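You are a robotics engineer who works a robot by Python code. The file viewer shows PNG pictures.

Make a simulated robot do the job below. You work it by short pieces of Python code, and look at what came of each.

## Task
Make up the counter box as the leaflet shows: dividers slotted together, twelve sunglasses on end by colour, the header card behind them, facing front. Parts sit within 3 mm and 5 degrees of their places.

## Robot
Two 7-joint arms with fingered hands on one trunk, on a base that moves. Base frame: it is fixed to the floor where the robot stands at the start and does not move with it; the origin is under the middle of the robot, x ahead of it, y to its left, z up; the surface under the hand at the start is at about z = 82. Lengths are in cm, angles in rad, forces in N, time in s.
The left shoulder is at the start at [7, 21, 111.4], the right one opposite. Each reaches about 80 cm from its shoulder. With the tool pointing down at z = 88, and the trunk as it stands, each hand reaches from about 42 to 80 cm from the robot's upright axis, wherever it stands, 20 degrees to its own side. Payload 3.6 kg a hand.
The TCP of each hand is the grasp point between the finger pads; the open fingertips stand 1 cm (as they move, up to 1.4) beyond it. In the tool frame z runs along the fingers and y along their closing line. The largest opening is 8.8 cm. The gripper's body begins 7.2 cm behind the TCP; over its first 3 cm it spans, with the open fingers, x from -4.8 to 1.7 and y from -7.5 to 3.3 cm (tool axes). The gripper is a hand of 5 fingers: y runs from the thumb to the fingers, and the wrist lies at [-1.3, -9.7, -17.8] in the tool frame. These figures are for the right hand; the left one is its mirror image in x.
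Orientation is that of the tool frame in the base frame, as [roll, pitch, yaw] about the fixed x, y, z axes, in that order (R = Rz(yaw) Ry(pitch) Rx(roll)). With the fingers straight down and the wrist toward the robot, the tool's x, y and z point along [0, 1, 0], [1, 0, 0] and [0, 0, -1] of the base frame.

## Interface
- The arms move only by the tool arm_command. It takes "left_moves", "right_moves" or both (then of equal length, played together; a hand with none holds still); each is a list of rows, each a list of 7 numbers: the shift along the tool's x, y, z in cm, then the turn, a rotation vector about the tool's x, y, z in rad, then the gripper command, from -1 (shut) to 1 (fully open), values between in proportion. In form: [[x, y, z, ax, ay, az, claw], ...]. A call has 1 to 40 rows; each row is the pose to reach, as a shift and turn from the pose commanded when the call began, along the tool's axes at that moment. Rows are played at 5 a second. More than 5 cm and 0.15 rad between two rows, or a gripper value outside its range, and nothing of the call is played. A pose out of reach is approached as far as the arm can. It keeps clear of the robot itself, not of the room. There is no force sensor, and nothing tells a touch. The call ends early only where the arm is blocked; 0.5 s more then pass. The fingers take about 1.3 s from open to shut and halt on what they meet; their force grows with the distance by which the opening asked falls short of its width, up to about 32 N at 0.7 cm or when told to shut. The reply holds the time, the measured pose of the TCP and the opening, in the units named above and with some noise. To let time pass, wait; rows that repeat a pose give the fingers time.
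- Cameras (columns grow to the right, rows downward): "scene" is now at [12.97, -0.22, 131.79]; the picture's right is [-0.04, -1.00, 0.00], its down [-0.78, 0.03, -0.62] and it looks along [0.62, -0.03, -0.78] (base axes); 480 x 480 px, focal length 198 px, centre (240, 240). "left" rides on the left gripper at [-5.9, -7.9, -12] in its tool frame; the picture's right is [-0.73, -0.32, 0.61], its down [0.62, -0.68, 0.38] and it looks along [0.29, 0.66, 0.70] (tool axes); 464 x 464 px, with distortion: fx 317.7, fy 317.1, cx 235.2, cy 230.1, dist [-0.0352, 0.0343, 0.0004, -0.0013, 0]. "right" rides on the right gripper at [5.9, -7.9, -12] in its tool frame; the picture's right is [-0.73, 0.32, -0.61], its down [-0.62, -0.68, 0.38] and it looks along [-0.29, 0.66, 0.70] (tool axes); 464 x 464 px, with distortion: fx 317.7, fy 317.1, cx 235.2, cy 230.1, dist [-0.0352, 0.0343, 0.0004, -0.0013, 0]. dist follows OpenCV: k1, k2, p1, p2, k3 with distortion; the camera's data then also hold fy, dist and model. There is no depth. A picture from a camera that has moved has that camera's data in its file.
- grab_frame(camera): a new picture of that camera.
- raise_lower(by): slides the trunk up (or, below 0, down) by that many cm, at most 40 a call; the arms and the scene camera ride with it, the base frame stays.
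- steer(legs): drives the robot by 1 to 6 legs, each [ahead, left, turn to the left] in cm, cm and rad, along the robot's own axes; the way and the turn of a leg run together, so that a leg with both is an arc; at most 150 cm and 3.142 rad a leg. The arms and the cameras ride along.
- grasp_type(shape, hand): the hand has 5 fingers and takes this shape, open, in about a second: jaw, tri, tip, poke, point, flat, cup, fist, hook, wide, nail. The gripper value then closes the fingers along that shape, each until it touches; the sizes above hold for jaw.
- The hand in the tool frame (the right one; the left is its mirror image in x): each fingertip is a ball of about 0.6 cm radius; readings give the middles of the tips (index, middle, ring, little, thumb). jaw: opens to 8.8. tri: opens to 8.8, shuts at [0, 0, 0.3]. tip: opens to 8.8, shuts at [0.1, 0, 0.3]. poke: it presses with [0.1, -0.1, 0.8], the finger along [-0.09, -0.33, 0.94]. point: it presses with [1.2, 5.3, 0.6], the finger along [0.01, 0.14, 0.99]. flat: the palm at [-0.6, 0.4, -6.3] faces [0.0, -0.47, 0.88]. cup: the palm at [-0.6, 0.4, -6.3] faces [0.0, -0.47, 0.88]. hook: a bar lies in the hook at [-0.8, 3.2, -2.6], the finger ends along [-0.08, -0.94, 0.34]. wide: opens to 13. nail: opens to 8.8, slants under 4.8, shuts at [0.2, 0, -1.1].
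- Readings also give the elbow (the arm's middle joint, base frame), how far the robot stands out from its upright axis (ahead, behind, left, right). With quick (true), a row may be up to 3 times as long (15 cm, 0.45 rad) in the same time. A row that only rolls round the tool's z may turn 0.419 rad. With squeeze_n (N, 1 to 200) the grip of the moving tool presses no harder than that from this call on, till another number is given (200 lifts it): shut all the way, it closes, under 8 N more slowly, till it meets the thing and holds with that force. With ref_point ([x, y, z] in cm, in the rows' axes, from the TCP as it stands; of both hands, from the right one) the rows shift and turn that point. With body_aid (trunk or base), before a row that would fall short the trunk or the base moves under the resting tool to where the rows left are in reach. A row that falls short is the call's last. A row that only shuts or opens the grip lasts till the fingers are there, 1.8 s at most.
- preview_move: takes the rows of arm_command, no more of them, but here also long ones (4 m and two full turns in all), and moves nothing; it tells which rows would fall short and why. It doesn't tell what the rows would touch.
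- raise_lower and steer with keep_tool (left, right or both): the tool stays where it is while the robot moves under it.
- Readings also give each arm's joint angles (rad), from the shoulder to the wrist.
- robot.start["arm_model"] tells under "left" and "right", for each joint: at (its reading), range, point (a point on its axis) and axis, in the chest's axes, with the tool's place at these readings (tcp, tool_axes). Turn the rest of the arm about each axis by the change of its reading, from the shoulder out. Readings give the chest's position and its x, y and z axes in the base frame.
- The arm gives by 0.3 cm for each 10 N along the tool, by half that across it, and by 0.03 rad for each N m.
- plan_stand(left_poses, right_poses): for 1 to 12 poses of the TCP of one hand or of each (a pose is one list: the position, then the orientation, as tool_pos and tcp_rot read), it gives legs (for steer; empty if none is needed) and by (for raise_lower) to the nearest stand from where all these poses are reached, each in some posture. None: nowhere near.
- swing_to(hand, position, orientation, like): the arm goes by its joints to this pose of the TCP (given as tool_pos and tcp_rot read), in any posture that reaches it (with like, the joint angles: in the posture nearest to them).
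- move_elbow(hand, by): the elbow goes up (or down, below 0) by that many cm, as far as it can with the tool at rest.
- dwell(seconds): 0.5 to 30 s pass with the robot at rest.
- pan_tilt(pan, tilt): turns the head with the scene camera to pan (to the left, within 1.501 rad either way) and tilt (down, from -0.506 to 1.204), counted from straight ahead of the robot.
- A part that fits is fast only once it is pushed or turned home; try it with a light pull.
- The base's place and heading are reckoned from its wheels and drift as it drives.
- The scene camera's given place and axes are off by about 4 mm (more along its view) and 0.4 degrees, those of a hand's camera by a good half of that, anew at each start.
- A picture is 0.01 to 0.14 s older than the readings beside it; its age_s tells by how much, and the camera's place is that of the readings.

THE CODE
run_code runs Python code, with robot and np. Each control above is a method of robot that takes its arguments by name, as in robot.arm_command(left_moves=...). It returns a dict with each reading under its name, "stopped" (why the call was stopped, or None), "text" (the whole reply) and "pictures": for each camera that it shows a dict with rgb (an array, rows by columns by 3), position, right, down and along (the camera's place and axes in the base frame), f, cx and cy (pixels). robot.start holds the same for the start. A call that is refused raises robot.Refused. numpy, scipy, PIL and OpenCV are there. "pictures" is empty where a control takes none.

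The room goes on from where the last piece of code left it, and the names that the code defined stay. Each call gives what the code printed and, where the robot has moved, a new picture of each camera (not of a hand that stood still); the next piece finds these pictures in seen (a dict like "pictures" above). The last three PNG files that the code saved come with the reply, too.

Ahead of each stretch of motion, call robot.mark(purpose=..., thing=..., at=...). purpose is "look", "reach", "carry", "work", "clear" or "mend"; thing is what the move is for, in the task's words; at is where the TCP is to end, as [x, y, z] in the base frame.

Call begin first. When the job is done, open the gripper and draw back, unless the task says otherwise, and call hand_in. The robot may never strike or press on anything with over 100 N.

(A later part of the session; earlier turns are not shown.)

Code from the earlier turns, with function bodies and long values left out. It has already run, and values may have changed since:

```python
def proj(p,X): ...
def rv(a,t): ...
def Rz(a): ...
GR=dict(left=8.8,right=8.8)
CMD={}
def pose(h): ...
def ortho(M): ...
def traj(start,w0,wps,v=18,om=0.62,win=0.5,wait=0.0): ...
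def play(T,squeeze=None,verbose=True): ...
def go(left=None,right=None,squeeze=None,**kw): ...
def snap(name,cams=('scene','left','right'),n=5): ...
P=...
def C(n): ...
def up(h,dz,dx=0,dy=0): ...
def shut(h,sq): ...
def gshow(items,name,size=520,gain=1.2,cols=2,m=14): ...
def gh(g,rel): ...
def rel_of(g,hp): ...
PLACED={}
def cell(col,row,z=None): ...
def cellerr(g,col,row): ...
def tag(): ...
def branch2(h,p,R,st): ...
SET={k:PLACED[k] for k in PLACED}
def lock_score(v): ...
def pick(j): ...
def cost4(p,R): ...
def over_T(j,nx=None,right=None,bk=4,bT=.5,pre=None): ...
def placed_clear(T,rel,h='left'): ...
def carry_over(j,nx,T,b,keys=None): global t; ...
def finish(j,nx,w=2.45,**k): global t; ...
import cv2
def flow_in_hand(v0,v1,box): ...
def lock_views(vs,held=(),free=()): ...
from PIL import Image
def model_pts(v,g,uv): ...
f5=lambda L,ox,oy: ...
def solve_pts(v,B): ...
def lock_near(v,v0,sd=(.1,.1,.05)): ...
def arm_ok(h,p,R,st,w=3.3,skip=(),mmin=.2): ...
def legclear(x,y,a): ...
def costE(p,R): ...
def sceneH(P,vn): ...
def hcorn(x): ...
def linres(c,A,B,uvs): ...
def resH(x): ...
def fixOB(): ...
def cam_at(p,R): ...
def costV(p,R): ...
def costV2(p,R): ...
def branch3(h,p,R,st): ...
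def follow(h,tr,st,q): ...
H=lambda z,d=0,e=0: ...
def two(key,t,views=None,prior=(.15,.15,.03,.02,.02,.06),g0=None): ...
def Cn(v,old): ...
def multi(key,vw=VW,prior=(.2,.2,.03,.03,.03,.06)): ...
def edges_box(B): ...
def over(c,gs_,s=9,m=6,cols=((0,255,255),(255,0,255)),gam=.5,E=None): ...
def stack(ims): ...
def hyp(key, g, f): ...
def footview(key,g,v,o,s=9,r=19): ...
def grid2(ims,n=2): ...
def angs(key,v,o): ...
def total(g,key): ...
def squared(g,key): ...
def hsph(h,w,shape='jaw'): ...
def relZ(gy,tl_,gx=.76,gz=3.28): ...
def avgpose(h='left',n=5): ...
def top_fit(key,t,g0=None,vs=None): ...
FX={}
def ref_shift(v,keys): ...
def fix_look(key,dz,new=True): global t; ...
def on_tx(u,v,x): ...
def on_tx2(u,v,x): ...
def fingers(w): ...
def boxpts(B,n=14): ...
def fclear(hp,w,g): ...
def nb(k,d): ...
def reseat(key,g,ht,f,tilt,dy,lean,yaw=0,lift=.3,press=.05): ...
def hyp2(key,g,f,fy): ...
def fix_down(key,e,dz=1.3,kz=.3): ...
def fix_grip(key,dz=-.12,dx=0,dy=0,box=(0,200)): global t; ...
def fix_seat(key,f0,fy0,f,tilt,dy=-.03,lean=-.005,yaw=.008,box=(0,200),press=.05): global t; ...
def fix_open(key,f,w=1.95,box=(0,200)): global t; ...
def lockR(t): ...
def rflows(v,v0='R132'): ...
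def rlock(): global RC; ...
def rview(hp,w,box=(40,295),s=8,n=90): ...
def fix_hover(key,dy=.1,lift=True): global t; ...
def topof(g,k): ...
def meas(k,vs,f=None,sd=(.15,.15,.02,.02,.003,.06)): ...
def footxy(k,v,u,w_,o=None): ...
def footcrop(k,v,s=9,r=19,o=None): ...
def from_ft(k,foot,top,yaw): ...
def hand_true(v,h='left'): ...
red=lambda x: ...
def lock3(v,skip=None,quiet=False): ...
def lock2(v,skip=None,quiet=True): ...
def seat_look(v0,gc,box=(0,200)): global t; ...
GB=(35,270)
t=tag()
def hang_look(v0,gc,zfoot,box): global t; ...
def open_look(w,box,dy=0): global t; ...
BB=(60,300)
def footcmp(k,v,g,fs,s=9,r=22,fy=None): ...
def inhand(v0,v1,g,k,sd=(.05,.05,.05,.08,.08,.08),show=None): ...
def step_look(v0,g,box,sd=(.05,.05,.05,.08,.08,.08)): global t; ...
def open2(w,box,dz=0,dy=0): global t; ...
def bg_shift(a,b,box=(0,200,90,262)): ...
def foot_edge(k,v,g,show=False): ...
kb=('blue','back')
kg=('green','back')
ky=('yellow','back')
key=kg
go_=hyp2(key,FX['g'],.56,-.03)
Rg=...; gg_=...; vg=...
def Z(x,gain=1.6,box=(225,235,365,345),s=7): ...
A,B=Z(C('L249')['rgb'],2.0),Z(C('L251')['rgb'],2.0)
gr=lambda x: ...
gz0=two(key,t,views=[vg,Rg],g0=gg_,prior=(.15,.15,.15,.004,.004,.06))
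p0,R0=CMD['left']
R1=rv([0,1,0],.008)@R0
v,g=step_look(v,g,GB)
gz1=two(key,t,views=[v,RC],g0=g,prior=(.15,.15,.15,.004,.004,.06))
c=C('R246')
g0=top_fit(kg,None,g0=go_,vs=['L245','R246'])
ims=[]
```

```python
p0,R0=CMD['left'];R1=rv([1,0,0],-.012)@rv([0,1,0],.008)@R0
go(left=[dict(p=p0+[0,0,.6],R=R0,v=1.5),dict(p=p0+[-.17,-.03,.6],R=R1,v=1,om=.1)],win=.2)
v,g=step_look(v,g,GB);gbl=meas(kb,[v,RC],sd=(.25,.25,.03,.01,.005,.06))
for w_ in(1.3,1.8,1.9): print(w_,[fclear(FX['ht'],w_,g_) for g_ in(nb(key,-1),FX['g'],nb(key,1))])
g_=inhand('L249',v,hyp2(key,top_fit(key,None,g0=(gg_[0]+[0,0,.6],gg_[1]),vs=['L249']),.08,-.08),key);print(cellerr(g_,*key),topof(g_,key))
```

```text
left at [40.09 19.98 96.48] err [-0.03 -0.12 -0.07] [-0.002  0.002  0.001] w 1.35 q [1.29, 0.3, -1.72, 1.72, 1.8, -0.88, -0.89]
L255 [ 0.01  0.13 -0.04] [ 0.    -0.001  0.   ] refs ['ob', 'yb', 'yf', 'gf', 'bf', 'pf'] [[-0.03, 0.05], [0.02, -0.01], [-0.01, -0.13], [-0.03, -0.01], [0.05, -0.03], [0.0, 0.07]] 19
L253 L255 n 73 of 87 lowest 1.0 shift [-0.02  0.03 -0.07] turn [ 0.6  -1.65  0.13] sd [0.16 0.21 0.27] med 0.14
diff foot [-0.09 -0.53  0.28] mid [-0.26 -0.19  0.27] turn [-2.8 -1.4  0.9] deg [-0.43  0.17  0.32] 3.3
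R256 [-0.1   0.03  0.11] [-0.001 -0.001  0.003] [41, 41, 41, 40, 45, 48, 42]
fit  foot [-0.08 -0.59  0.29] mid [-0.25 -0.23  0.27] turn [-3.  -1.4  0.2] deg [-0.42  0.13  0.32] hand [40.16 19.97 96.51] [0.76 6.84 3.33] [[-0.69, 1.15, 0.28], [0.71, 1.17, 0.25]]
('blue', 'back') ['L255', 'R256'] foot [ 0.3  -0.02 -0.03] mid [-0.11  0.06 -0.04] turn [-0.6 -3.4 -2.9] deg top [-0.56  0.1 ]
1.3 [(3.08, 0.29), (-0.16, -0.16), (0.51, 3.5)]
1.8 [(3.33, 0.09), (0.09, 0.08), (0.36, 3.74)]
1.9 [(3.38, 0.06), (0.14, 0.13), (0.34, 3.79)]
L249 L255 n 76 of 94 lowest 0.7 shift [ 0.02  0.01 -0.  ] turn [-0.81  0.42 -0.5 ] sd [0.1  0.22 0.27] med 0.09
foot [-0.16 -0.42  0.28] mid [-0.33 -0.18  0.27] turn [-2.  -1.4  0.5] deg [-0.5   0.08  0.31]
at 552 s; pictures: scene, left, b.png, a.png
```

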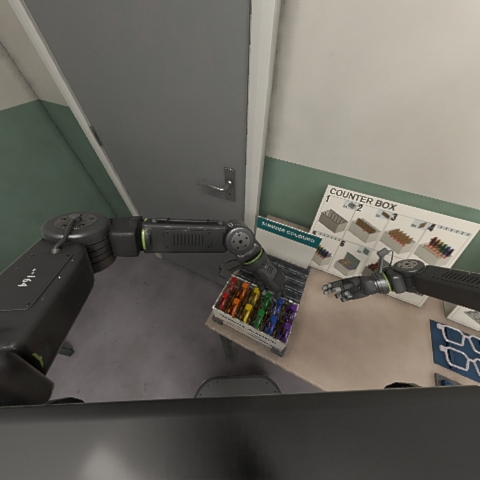

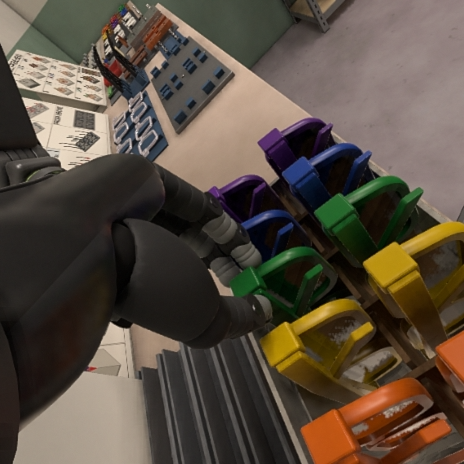

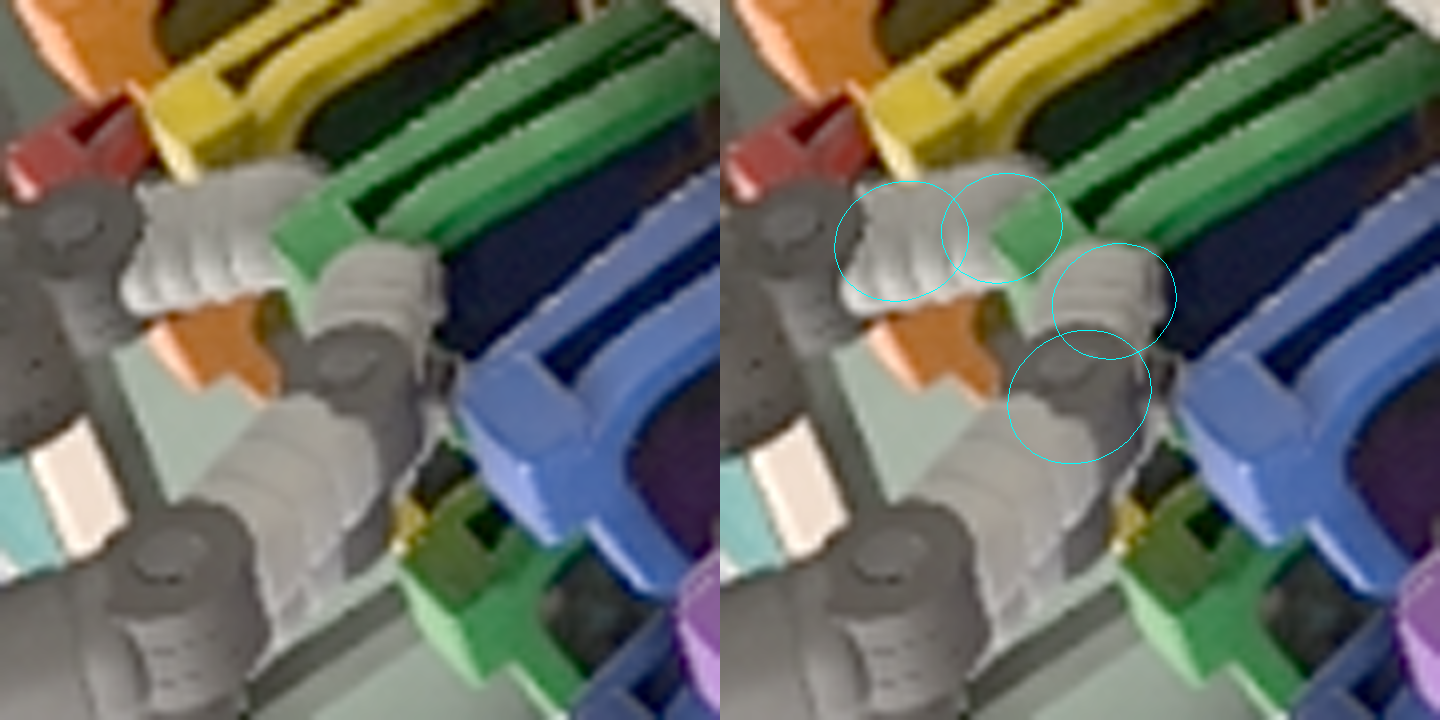

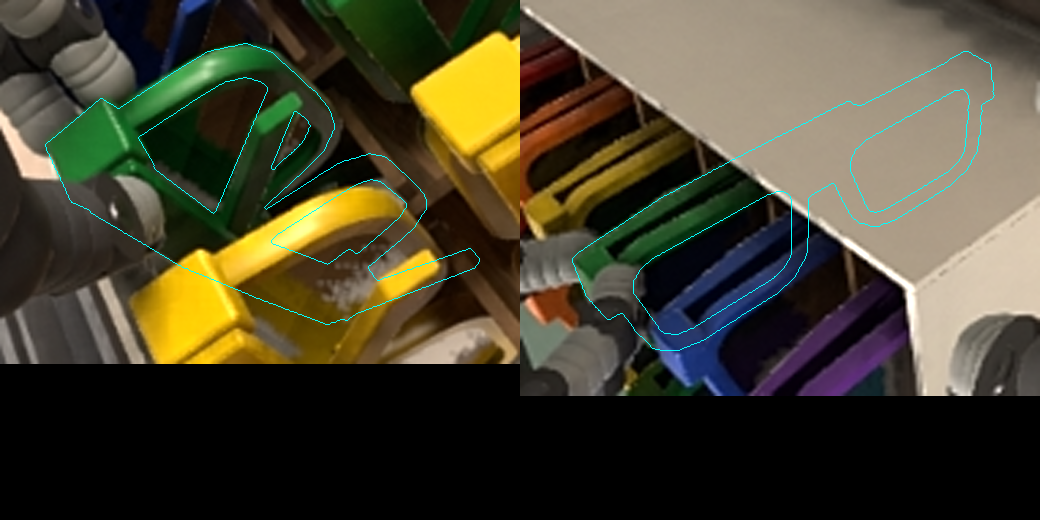

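```python
g=(.5*(g[0]+g_[0]),ortho(.5*(g[1]+g_[1])));p0,R0=CMD['left'];R1=rv([1,0,0],.036)@R0
go(left=[dict(p=p0+[.16,.06,.05],R=R1,v=1,om=.08),dict(p=p0+[.16,.06,-.36],R=R1,v=.9)],win=.2)
v,g=step_look(v,g,GB);gbl=meas(kb,[v,RC],sd=(.25,.25,.03,.01,.005,.06))
for w_ in(1.3,1.8,1.9): print(w_,[fclear(FX['ht'],w_,g_) for g_ in(nb(key,-1),FX['g'],nb(key,1))])
```

```text
left at [40.36 19.95 96.18] err [ 0.08 -0.21 -0.01] [-0.    -0.001  0.001] w 1.35 q [1.32, 0.28, -1.75, 1.71, 1.79, -0.87, -0.86]
L257 [ 0.09  0.09 -0.01] [ 0.    -0.002  0.   ] refs ['ob', 'yb', 'yf', 'gf', 'bf', 'pf'] [[-0.02, 0.05], [0.01, -0.03], [-0.0, -0.12], [-0.02, 0.0], [0.05, -0.02], [-0.02, 0.07]] 23
L255 L257 n 63 of 82 lowest 0.8 shift [ 0.02 -0.02 -0.01] turn [-1.69  1.99 -0.92] sd [0.13 0.27 0.34] med 0.13
diff foot [-0.39 -0.32  0.06] mid [-0.31 -0.07  0.06] turn [-2.1  0.7 -0.1] deg [-0.22  0.18  0.06] 2.2
R258 [-0.1   0.06  0.09] [-0.002 -0.002  0.   ] [47, 46, 47, 46, 47, 73, 46]
fit  foot [-0.38 -0.3   0.07] mid [-0.3  -0.05  0.07] turn [-2.   0.7 -0.9] deg [-0.22  0.18  0.07] hand [40.37 20.04 96.27] [0.81 6.86 3.35] [[-0.69, 1.15, 0.28], [0.71, 1.17, 0.25]]
('blue', 'back') ['L257', 'R258'] foot [ 0.28 -0.   -0.04] mid [-0.14  0.07 -0.05] turn [-0.6 -3.5 -3.1] deg top [-0.59  0.09]
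1.3 [(3.01, 0.13), (-0.22, -0.09), (0.33, 3.54)]
1.8 [(3.26, -0.05), (0.03, 0.15), (0.19, 3.79)]
1.9 [(3.31, -0.09), (0.08, 0.2), (0.17, 3.83)]
at 553 s; pictures: scene, b.png, a.png
```

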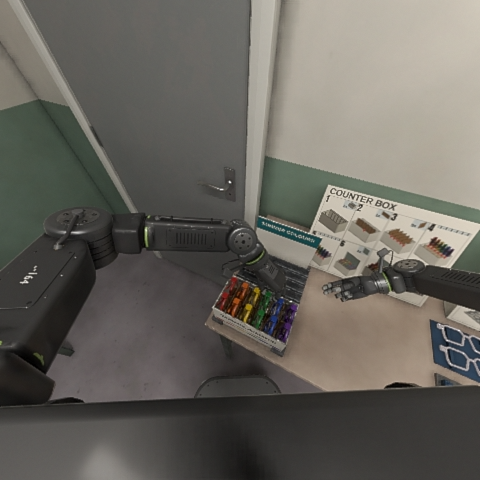

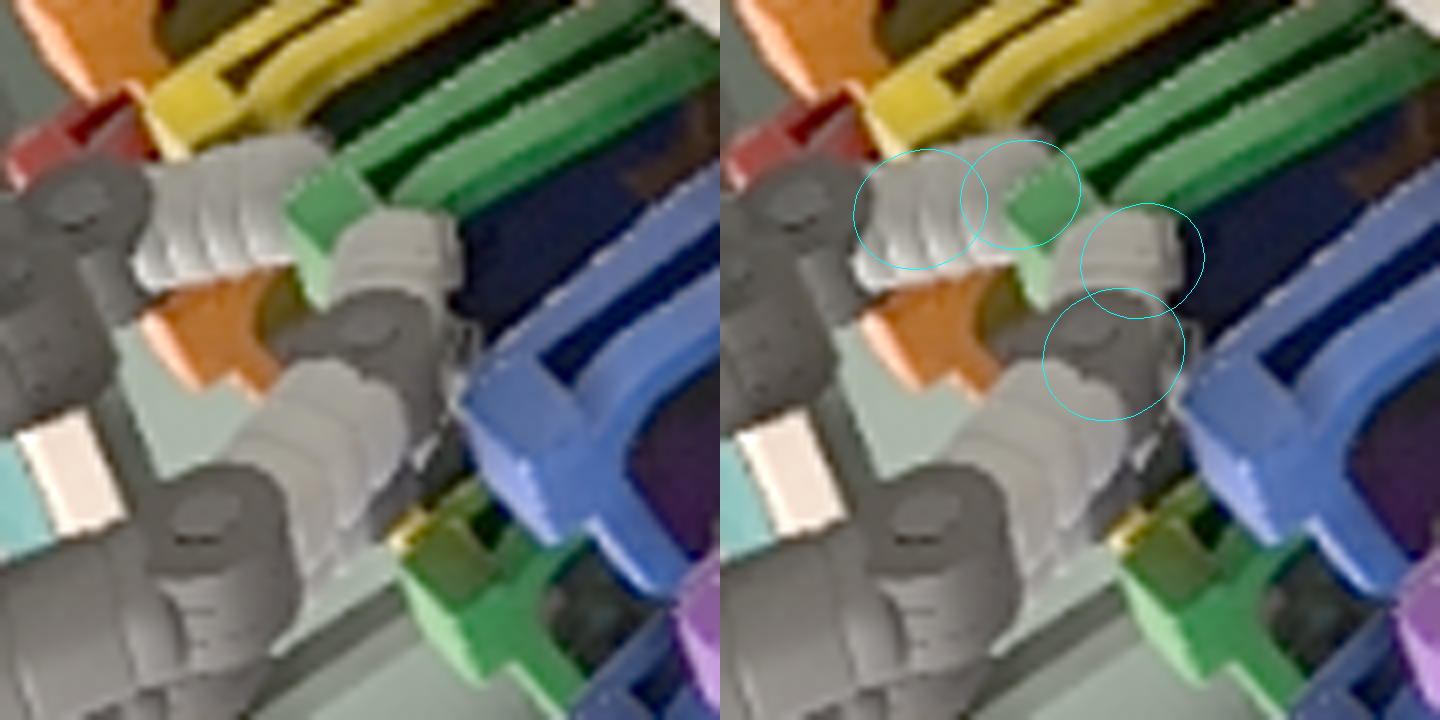

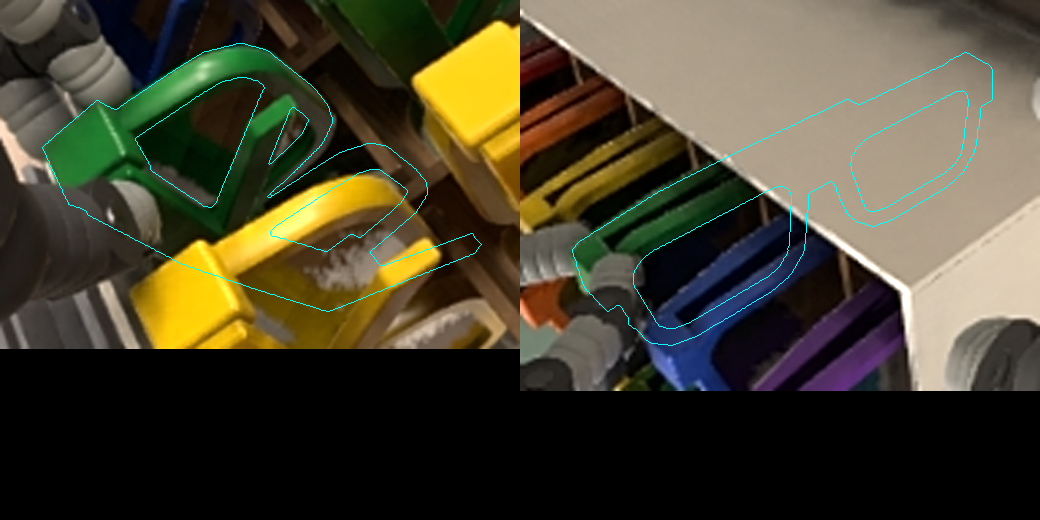

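```python
p0,R0=CMD['left'];R1=rv([1,0,0],.028)@rv([0,1,0],.01)@R0
go(left=[dict(p=p0+[0,0,.5],R=R0,v=1.5),dict(p=p0+[0,.02,.5],R=R1,v=1,om=.08)],win=.2)
v,g=step_look(v,g,GB)
for w_ in(1.3,1.9,2.1): print(w_,[fclear(FX['ht'],w_,g_) for g_ in(nb(key,-1),FX['g'],nb(key,1))])
g_=inhand('L249',v,hyp2(key,top_fit(key,None,g0=(gg_[0]+[0,0,.6],gg_[1]),vs=['L249']),.08,-.08),key);print(cellerr(g_,*key),topof(g_,key))
g_=inhand('L245',v,go_,key,(.15,.15,.15,.1,.1,.1));print(cellerr(g_,*key),topof(g_,key))
```

```text
left at [40.32 20.12 96.59] err [ 0.04 -0.06 -0.1 ] [0.001 0.001 0.002] w 1.27 q [1.34, 0.26, -1.76, 1.71, 1.79, -0.9, -0.82]
L259 [-0.02  0.    0.02] [-0.001 -0.     0.   ] refs ['ob', 'yb', 'yf', 'gf', 'bf', 'pf'] [[0.02, 0.02], [-0.02, 0.01], [-0.01, -0.13], [-0.09, -0.0], [0.06, -0.04], [-0.0, 0.04]] 46
L257 L259 n 69 of 80 lowest 1.0 shift [-0.01  0.01 -0.02] turn [-0.4  -0.49 -0.27] sd [0.13 0.18 0.24] med 0.11
diff foot [-0.45  0.05  0.42] mid [-0.35  0.13  0.42] turn [-0.7  0.8 -0.4] deg [-0.25  0.22  0.41] 1.1
R260 [-0.11  0.08  0.1 ] [-0.002 -0.001 -0.   ] [51, 51, 71, 51, 71, 71, 51]
fit  foot [-0.43  0.1   0.43] mid [-0.33  0.17  0.43] turn [-0.6  0.8 -1.1] deg [-0.24  0.21  0.42] hand [40.36 20.07 96.65] [0.8  6.88 3.36] [[-0.66, 1.3, 0.35], [0.71, 1.17, 0.25]]
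1.3 [(2.96, 0.37), (-0.21, -0.1), (0.55, 3.65)]
1.9 [(3.26, 0.13), (0.08, 0.2), (0.39, 3.95)]
2.1 [(3.36, 0.05), (0.18, 0.3), (0.33, 4.05)]
L249 L259 n 72 of 94 lowest -1.0 shift [0.   0.03 0.01] turn [-2.61  1.19 -0.84] sd [0.1  0.26 0.32] med 0.18
foot [-0.34  0.19  0.45] mid [-0.33  0.2   0.45] turn [-0.   0.1  0.3] deg [-0.31  0.2   0.45]
L245 L259 n 60 of 97 lowest 3.7 shift [-0.02  0.06  0.12] turn [-4.3  -1.31  0.85] sd [1.02 0.35 0.43] med 0.13
foot [-0.25  0.24  0.46] mid [-0.24  0.25  0.46] turn [-0.1  0.   0.8] deg [-0.23  0.28  0.46]
at 555 s; pictures: scene, left, b.png, a.png
```

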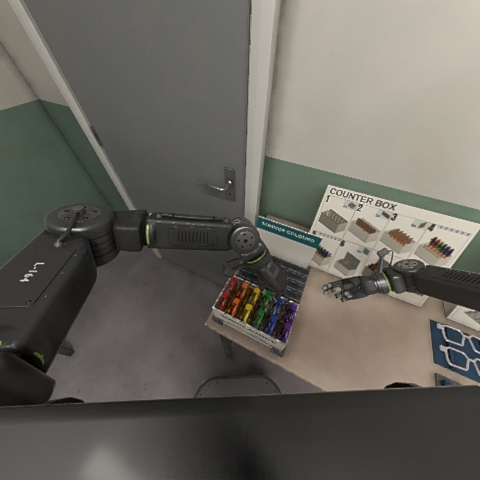

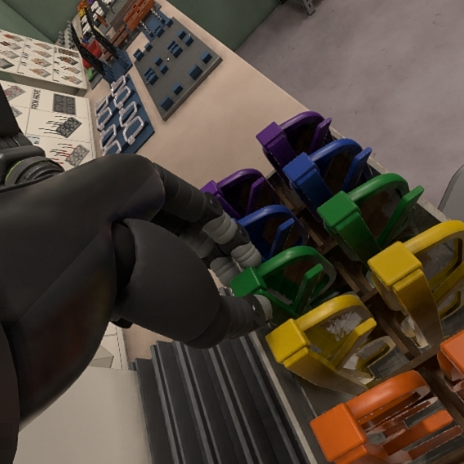

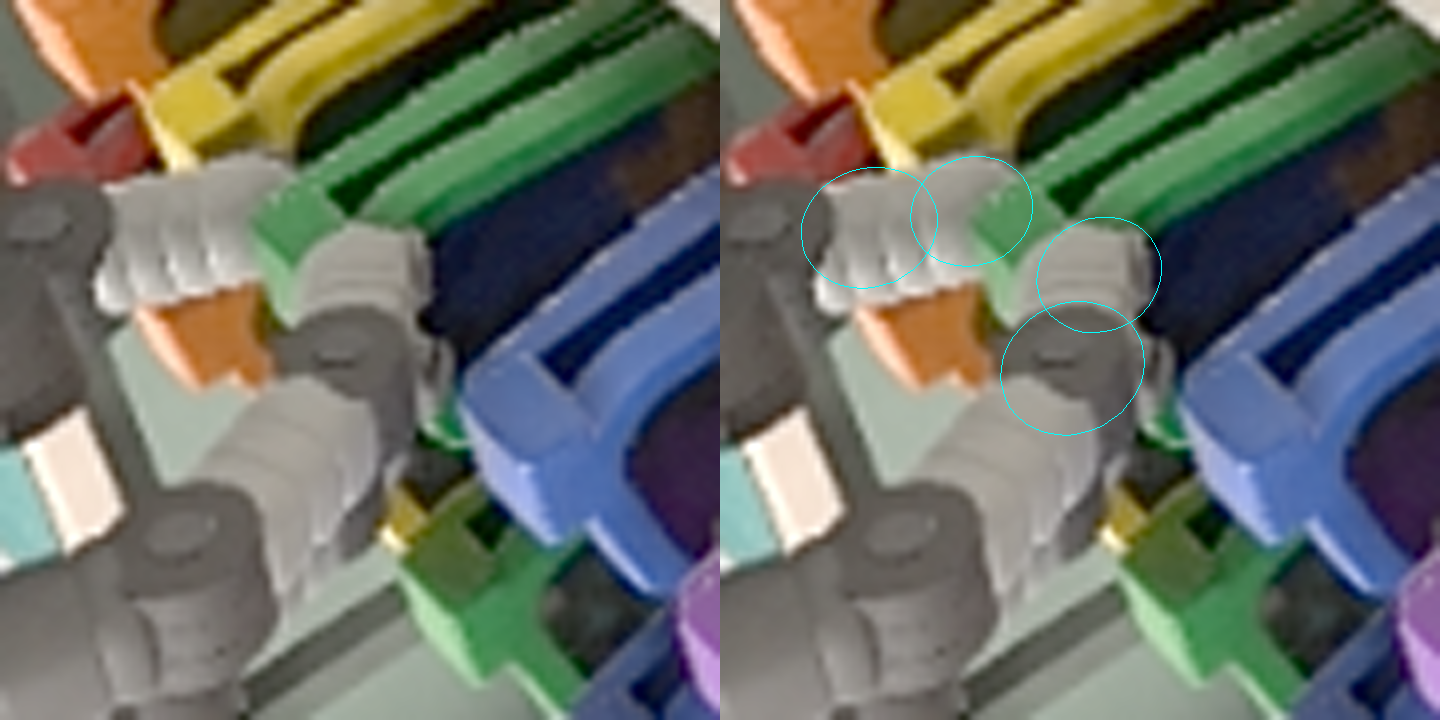

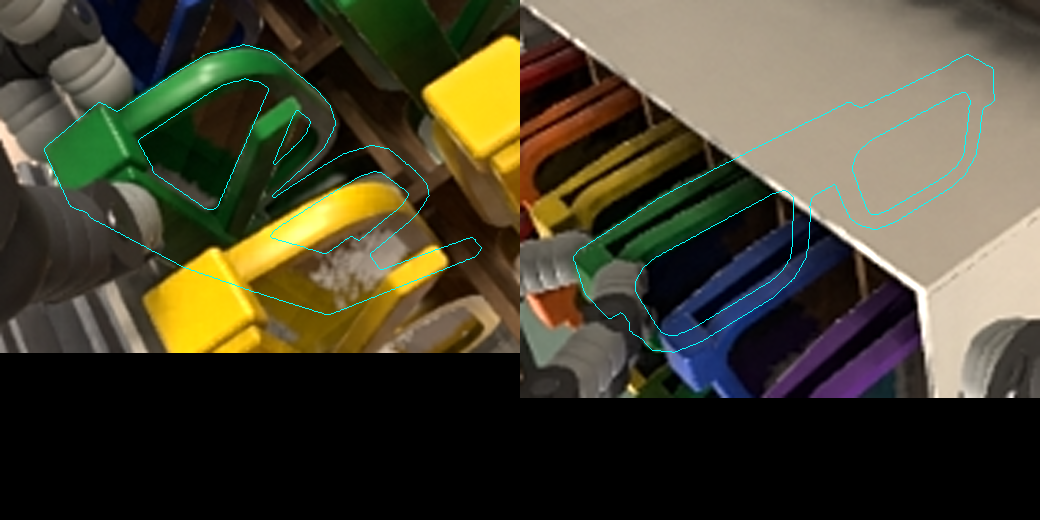

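```python
p0,R0=CMD['left'];R1=rv([0,1,0],-.004)@R0
go(left=[dict(p=p0+[.03,-.03,-.33],R=R1,v=.9)],win=.2)
v,g=step_look(v,g,GB)
for w_ in(1.3,2.): print(w_,[fclear(FX['ht'],w_,g_) for g_ in(nb(key,-1),FX['g'],nb(key,1))])
fy=(Rz(P['bw']).T@(g[0]+g[1]@[1.2,-6.94,2.2]-cell(*key)[0]-cell(*key)[1]@[1.2,-6.94,2.2]))[1]
if fy>-.15:
    play({'left':[(*CMD['left'],2.0)]},squeeze=20)
    t=tag();snap(t,('left',));v='L'+t;lock2(v,key);g1=inhand(FX['v'],v,FX['g'],key,(.2,.2,.2,.08,.08,.08));print('diff',cellerr(g1,*key),topof(g1,key),total(g1,key))
    Image.fromarray(rview(pose('left'),2.,GB)).save('b.png')
    g1=(g1[0]+[0,0,-.04-(g1[0]+g1[1]@[1.2,-6.94,2.2])[2]+P['zs']],g1[1]);g=top_fit(key,t,g1,vs=[v,RC]);print('fit ',cellerr(g,*key),topof(g,key),total(g,key));SET[key]=PLACED[key]=g
    gshow([(v,*g),(RC,*g)],'a.png',m=15,gain=1.5)
    for k in(ky,kb): meas(k,[v,RC],sd=(.15,.15,.03,.008,.003,.06))
```

```text
left at [40.36 20.12 96.31] err [ 0.05 -0.03 -0.05] [0.001 0.005 0.002] w 1.27 q [1.33, 0.26, -1.76, 1.7, 1.78, -0.89, -0.83]
L261 [ 0.07  0.06 -0.03] [-0.001 -0.001  0.001] refs ['ob', 'yb', 'yf', 'gf', 'bf', 'pf'] [[-0.01, 0.02], [0.01, -0.01], [-0.02, -0.16], [-0.11, -0.01], [0.05, -0.03], [-0.02, 0.06]] 33
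L259 L261 n 79 of 97 lowest -1.1 shift [-0.02 -0.05 -0.03] turn [ 0.96 -1.08  1.4 ] sd [0.1  0.2  0.27] med 0.21
diff foot [-0.19  0.25  0.12] mid [-0.23  0.2   0.12] turn [ 0.4 -0.3  1.1] deg [-0.25  0.18  0.12] 1.2
R262 [-0.1   0.03  0.1 ] [-0.001 -0.001  0.002] [42, 42, 43, 42, 44, 51, 44]
fit  foot [-0.15  0.27  0.13] mid [-0.19  0.23  0.13] turn [ 0.4 -0.3  1.2] deg [-0.21  0.21  0.13] hand [40.38 20.08 96.39] [0.85 6.9  3.38] [[-0.82, 1.33, 0.35], [0.81, 1.24, 0.26]]
1.3 [(2.95, 0.21), (-0.27, -0.05), (0.37, 3.62)]
2.0 [(3.3, -0.04), (0.07, 0.29), (0.19, 3.97)]
left at [40.36 20.11 96.31] err [ 0.05 -0.04 -0.05] [0.001 0.005 0.002] w 1.86 q [1.33, 0.26, -1.76, 1.7, 1.78, -0.89, -0.83]
L263 [ 0.08  0.08 -0.04] [-0.    -0.001  0.001] refs ['ob', 'yb', 'yf', 'gf', 'bf', 'pf'] [[0.02, 0.04], [-0.03, 0.01], [0.0, -0.15], [-0.02, -0.02], [0.05, -0.04], [-0.01, 0.05]] 36
L261 L263 n 47 of 89 lowest 1.0 shift [-0.14 -0.   -0.23] turn [-0.41  1.14 -2.57] sd [0.17 0.4  0.53] med 0.32
diff foot [-0.57  0.21 -0.1 ] mid [-0.47  0.21 -0.1 ] turn [-0.   0.9 -1.5] deg [-0.38  0.19 -0.12] 1.7
R264 [-0.1   0.06  0.08] [-0.002 -0.002 -0.001] [75, 47, 46, 47, 46, 79, 47]
fit  foot [-0.6   0.32 -0.03] mid [-0.5   0.31 -0.03] turn [ 0.   0.8 -0.6] deg [-0.41  0.3  -0.05] 1.0
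('yellow', 'back') ['L263', 'R264'] foot [ 0.31 -0.14 -0.02] mid [-0.13 -0.19 -0.04] turn [ 0.4 -3.6  0.7] deg top [-0.56 -0.24]
('blue', 'back') ['L263', 'R264'] foot [ 0.31 -0.07 -0.04] mid [-0.11  0.   -0.05] turn [-0.5 -3.5 -4.3] deg top [-0.57 -0.  ]
at 557 s; pictures: scene, left, b.png, a.png
```

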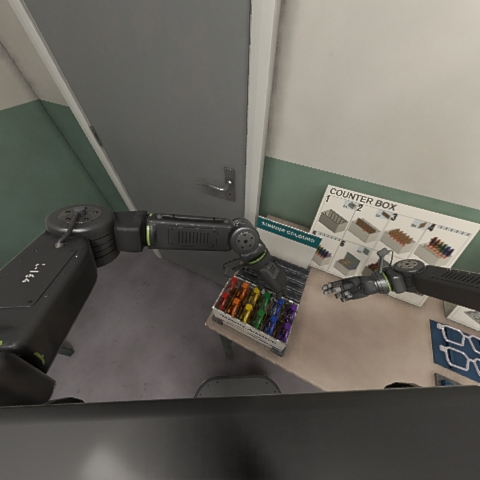

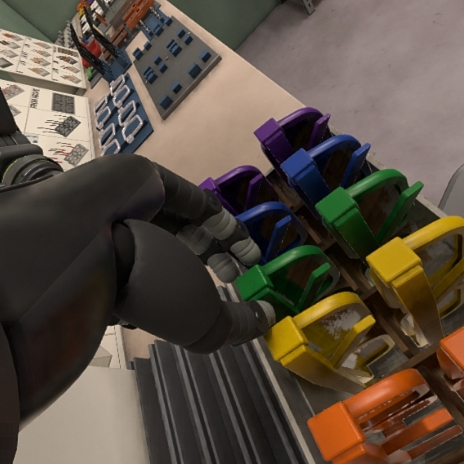

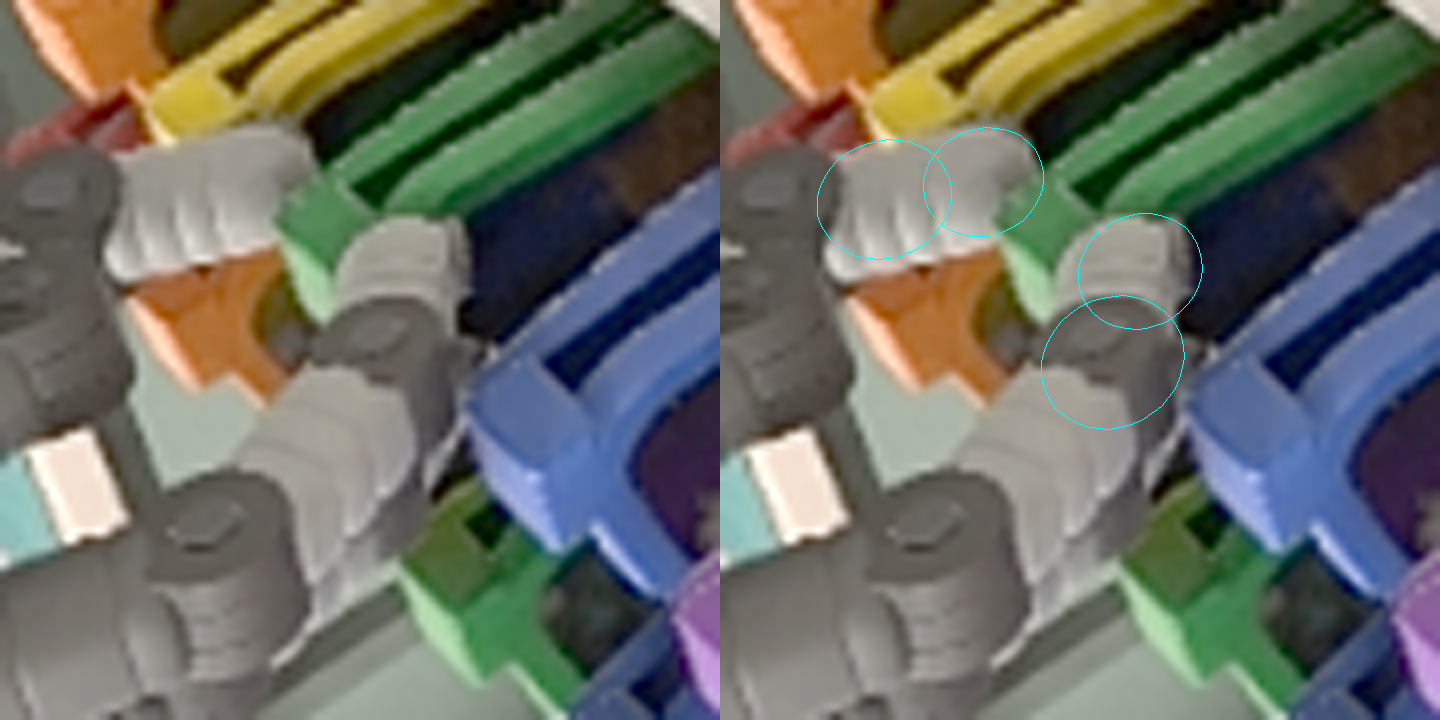

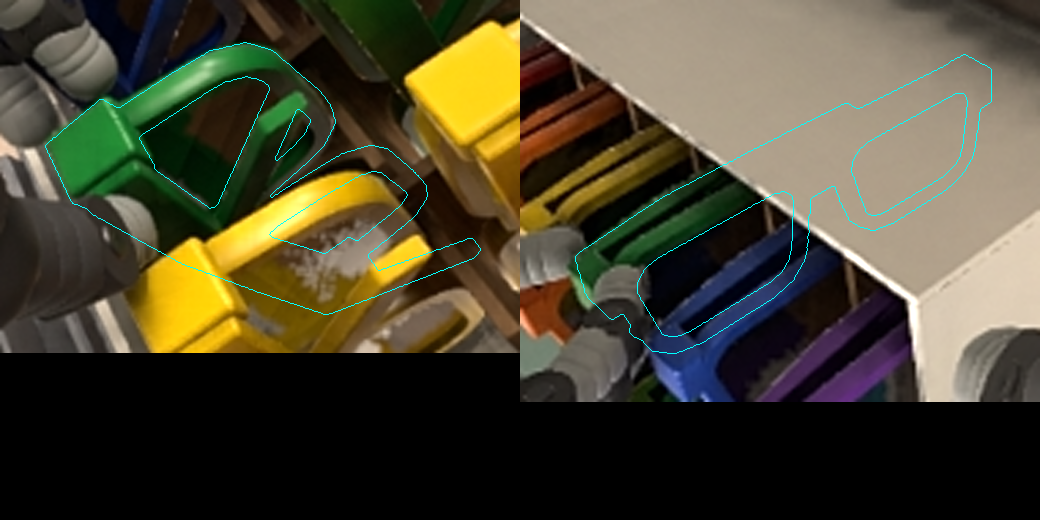

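```python
SET[key]=PLACED[key]=hyp2(key,SET[key],.02,.15)
key=kb;relY=relZ(6.9,-.04,.82,3.33);WF=2.0
hp=gh(squared(SET[key],key),relY);R0=CMD['left'][1]
w=[dict(p=up('left',.5,.08),R=R0,v=1.5),dict(p=up('left',1.2,.12),R=R0,v=4),dict(p=up('left',1.8,.1),R=R0,v=9),dict(p=hp[0]+[-.13,.1,2.],R=hp[1],v=12),dict(p=hp[0]+[-.13,.1,1.3],R=hp[1],v=6)]
TL=traj(CMD['left'],GR['left'],w,win=.3);print('clear',[min(min(fclear(x[:2],2.,g_)) for g_ in SET.values()) for x in TL])
robot.mark(purpose='mend',thing='blue sunglasses',at=hp[0].round(1).tolist())
play({'left':TL});e=fix_look(key,1.3);v='L'+t;rlock()
for k in[ky,kg,kb,('purple','back')]: meas(k,[v,RC],sd=(.15,.15,.03,.008,.003,.06));meas(k,[v],sd=(.15,.15,.03,.008,.003,.06))
gg=top_fit(kg,None,vs=[v]);print(cellerr(gg,*kg),topof(gg,kg))
Image.fromarray(np.vstack([footcmp(kg,v,gg,(-.15,0,.15,.3),fy=fy_) for fy_ in(.05,.2)])).save('b.png')
```

```text
clear [-0.07, 0.06, 0.34, 0.94, 0.92, 0.73, 0.53]
left at [40.13 16.38 97.59] err [ 0.17 -0.07  0.04] [ 0.001  0.002 -0.   ] w 1.89 q [1.35, 0.23, -1.78, 1.8, 1.64, -0.75, -0.65]
L265 [ 0.01 -0.02  0.09] [-0. -0.  0.] refs ['yb', 'gf', 'gb', 'bf', 'pf'] [[-0.01, 0.03], [-0.04, -0.04], [-0.03, -0.01], [0.04, -0.03], [0.02, 0.04]] 11
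('blue', 'back') foot [ 0.39 -0.07 -0.06] mid [-0.03  0.05 -0.07] turn [-0.9 -3.5 -3.5] deg
to go [-0.06 -0.02 -0.01] true-cmd [ 0.23 -0.06  0.  ] turn [-0.005 -0.    -0.003]
R266 [-0.1   0.07  0.08] [-0.002 -0.001 -0.002] [51, 52, 74, 51, 64, 77, 52]
('yellow', 'back') ['L265', 'R266'] foot [ 0.27 -0.16 -0.01] mid [-0.16 -0.16 -0.02] turn [ 0.  -3.6  1.2] deg top [-0.59 -0.14]
('yellow', 'back') ['L265'] foot [ 0.27 -0.16 -0.01] mid [-0.16 -0.16 -0.02] turn [-0.  -3.6  1.3] deg top [-0.58 -0.14]
('green', 'back') ['L265', 'R266'] foot [-0.02  0.22 -0.06] mid [-0.23  0.26 -0.07] turn [-0.4 -1.7 -0.6] deg top [-0.44  0.3 ]
('green', 'back') ['L265'] foot [-0.03  0.25 -0.08] mid [-0.23  0.27 -0.08] turn [-0.2 -1.7  0.4] deg top [-0.44  0.3 ]
('blue', 'back') ['L265', 'R266'] foot [ 0.38 -0.07 -0.04] mid [-0.03  0.06 -0.06] turn [-0.9 -3.5 -4.1] deg top [-0.49  0.11]
('blue', 'back') ['L265'] foot [ 0.39 -0.07 -0.06] mid [-0.03  0.05 -0.07] turn [-0.9 -3.5 -3.6] deg top [-0.48  0.1 ]
('purple', 'back') ['L265', 'R266'] foot [ 0.12 -0.12 -0.03] mid [-0.21 -0.13 -0.04] turn [ 0.2 -2.7 -1.9] deg top [-0.56 -0.19]
('purple', 'back') ['L265'] foot [ 0.12 -0.1  -0.04] mid [-0.21 -0.13 -0.05] turn [ 0.3 -2.7 -1. ] deg top [-0.55 -0.18]
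foot [-0.03  0.24 -0.08] mid [-0.23  0.26 -0.08] turn [-0.2 -1.7  0.2] deg [-0.44  0.29 -0.05]
at 559 s; pictures: scene, left, a.png, b.png
```

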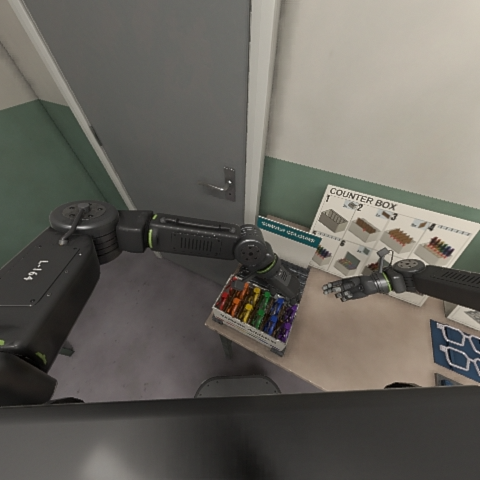

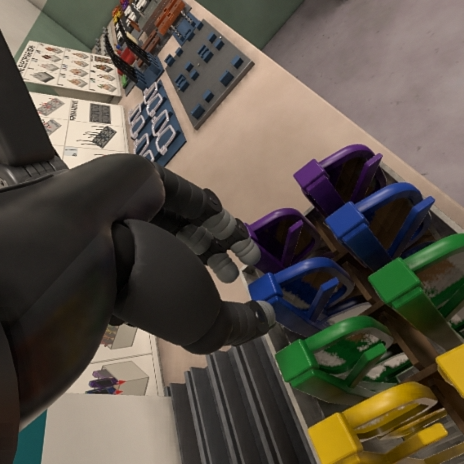

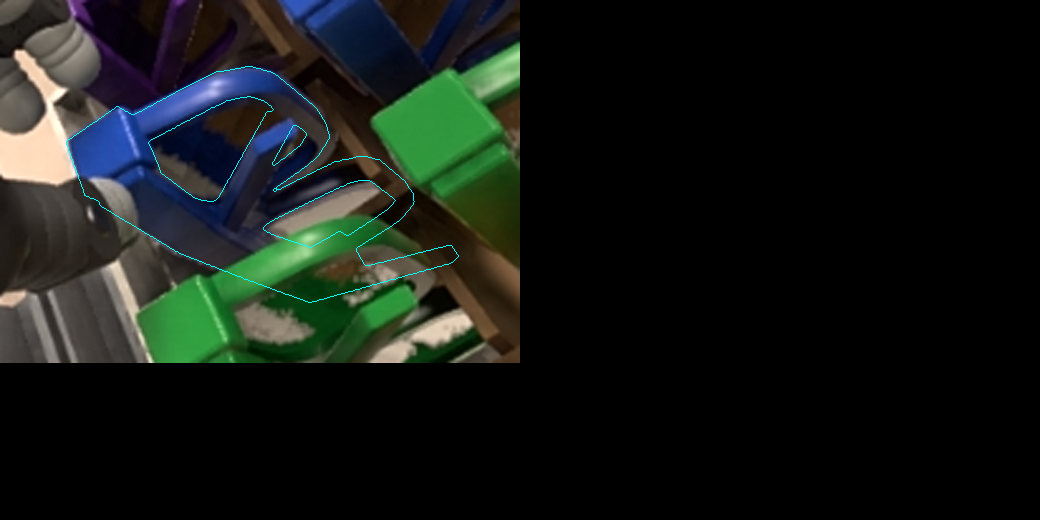

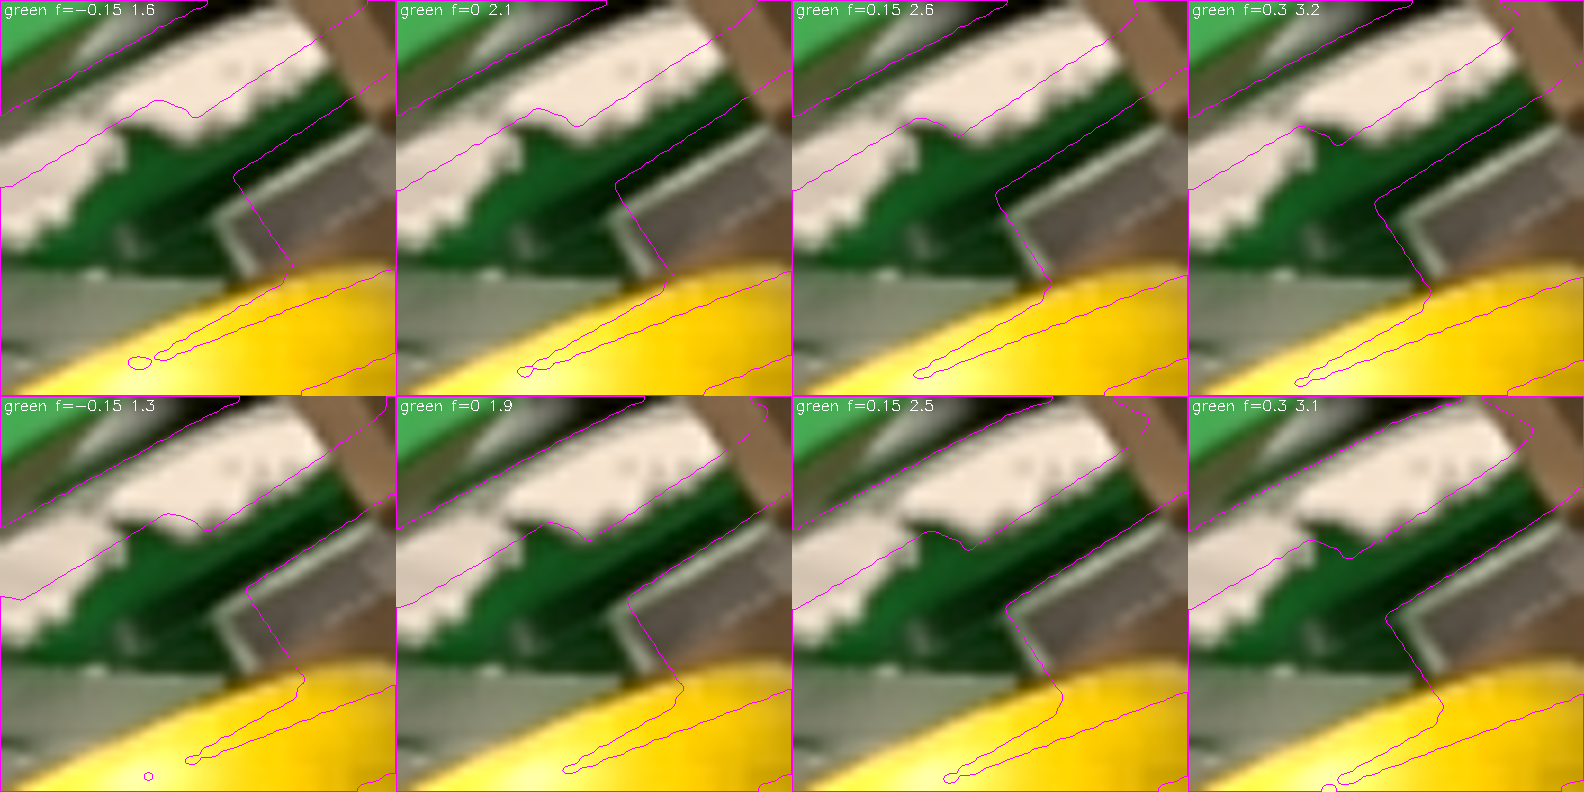

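```python
SET[kg]=PLACED[kg]=hyp2(kg,gg,.1,.31);SET[kb]=PLACED[kb]=FX['g']
ht=FX['ht'];h=(ht[0]+e+[0,0,-1.3],ht[1]);print([fclear(h,2.,g_) for g_ in(nb(key,-1),FX['g'],nb(key,1))])
e=fix_down(key,e*[1,1,0],1.3,kz=0)
vo='L'+t;go_=hyp2(key,FX['g'],.31,-.02);print(cellerr(go_,*key),topof(go_,key))
r_=rel_of(FX['g'],FX['ht'])[0]
if abs(r_[0]-.82)<.15 and 6.7<r_[1]<7.05:
    shut('left',5);v,g=step_look(vo,go_,BB,(.15,.15,.15,.08,.08,.08))
```

```text
[(3.95, 0.31), (0.11, 0.25), (0.27, 4.05)]
left at [39.86 16.35 96.21] err [-0.05 -0.09 -0.04] [ 0.001  0.002 -0.   ] w 1.89 q [1.33, 0.23, -1.79, 1.79, 1.63, -0.74, -0.66]
L267 [ 0.03 -0.05 -0.  ] [-0. -0.  0.] refs ['yb', 'gf', 'gb', 'bf', 'pf'] [[0.0, 0.03], [-0.02, -0.03], [0.0, -0.01], [0.01, -0.03], [-0.0, 0.06]] 7
('blue', 'back') foot [ 0.4  -0.09 -0.06] mid [-0.02  0.04 -0.07] turn [-0.9 -3.5 -4.2] deg
to go [ 0.06 -0.03 -0.05] true-cmd [ 0.16 -0.06  0.05] turn [-0.002 -0.001 -0.   ]
[0.84 6.96 3.27] [(3.89, 0.37), (0.02, 0.22), (0.36, 4.02)] [[-0.81, 1.6, 0.35], [0.77, 1.54, 0.3], [2.07, -0.65, -4.68], [2.99, -0.7, -5.22], [0.05, -1.62, 0.35]]
foot [ 0.31 -0.02 -0.06] mid [-0.06  0.07 -0.07] turn [-0.6 -3.1 -4.2] deg [-0.48  0.09 -0.01]
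left at [39.86 16.37 96.22] err [-0.05 -0.07 -0.03] [ 0.001  0.002 -0.   ] w 1.23 q [1.33, 0.23, -1.79, 1.79, 1.63, -0.74, -0.66]
L268 [-0.02 -0.08 -0.05] [-0. -0.  0.] refs ['yb', 'gf', 'gb', 'bf', 'pf'] [[0.0, 0.04], [-0.01, -0.03], [0.01, -0.0], [0.0, -0.04], [-0.01, 0.05]] 7
L267 L268 n 33 of 84 lowest -1.0 shift [-0.02 -0.01  0.12] turn [-1.89 -0.46  5.25] sd [0.19 0.48 0.51] med 0.15
diff foot [ 0.35 -0.5   0.01] mid [-0.09 -0.22 -0.01] turn [-2.4 -3.7  1.1] deg [-0.53  0.09  0.07] 4.5
R269 [-0.1   0.08  0.08] [-0.002 -0.001 -0.002] [68, 46, 61, 46, 46, 67, 46]
fit  foot [ 0.36 -0.54  0.02] mid [-0.09 -0.24 -0.  ] turn [-2.5 -3.7  0.5] deg [-0.53  0.07  0.07] hand [40.03 16.38 96.25] [0.85 6.84 3.29] [[-0.76, 1.22, 0.36], [0.74, 1.2, 0.38]]
at 561 s; pictures: scene, left, b.png, a.png
```

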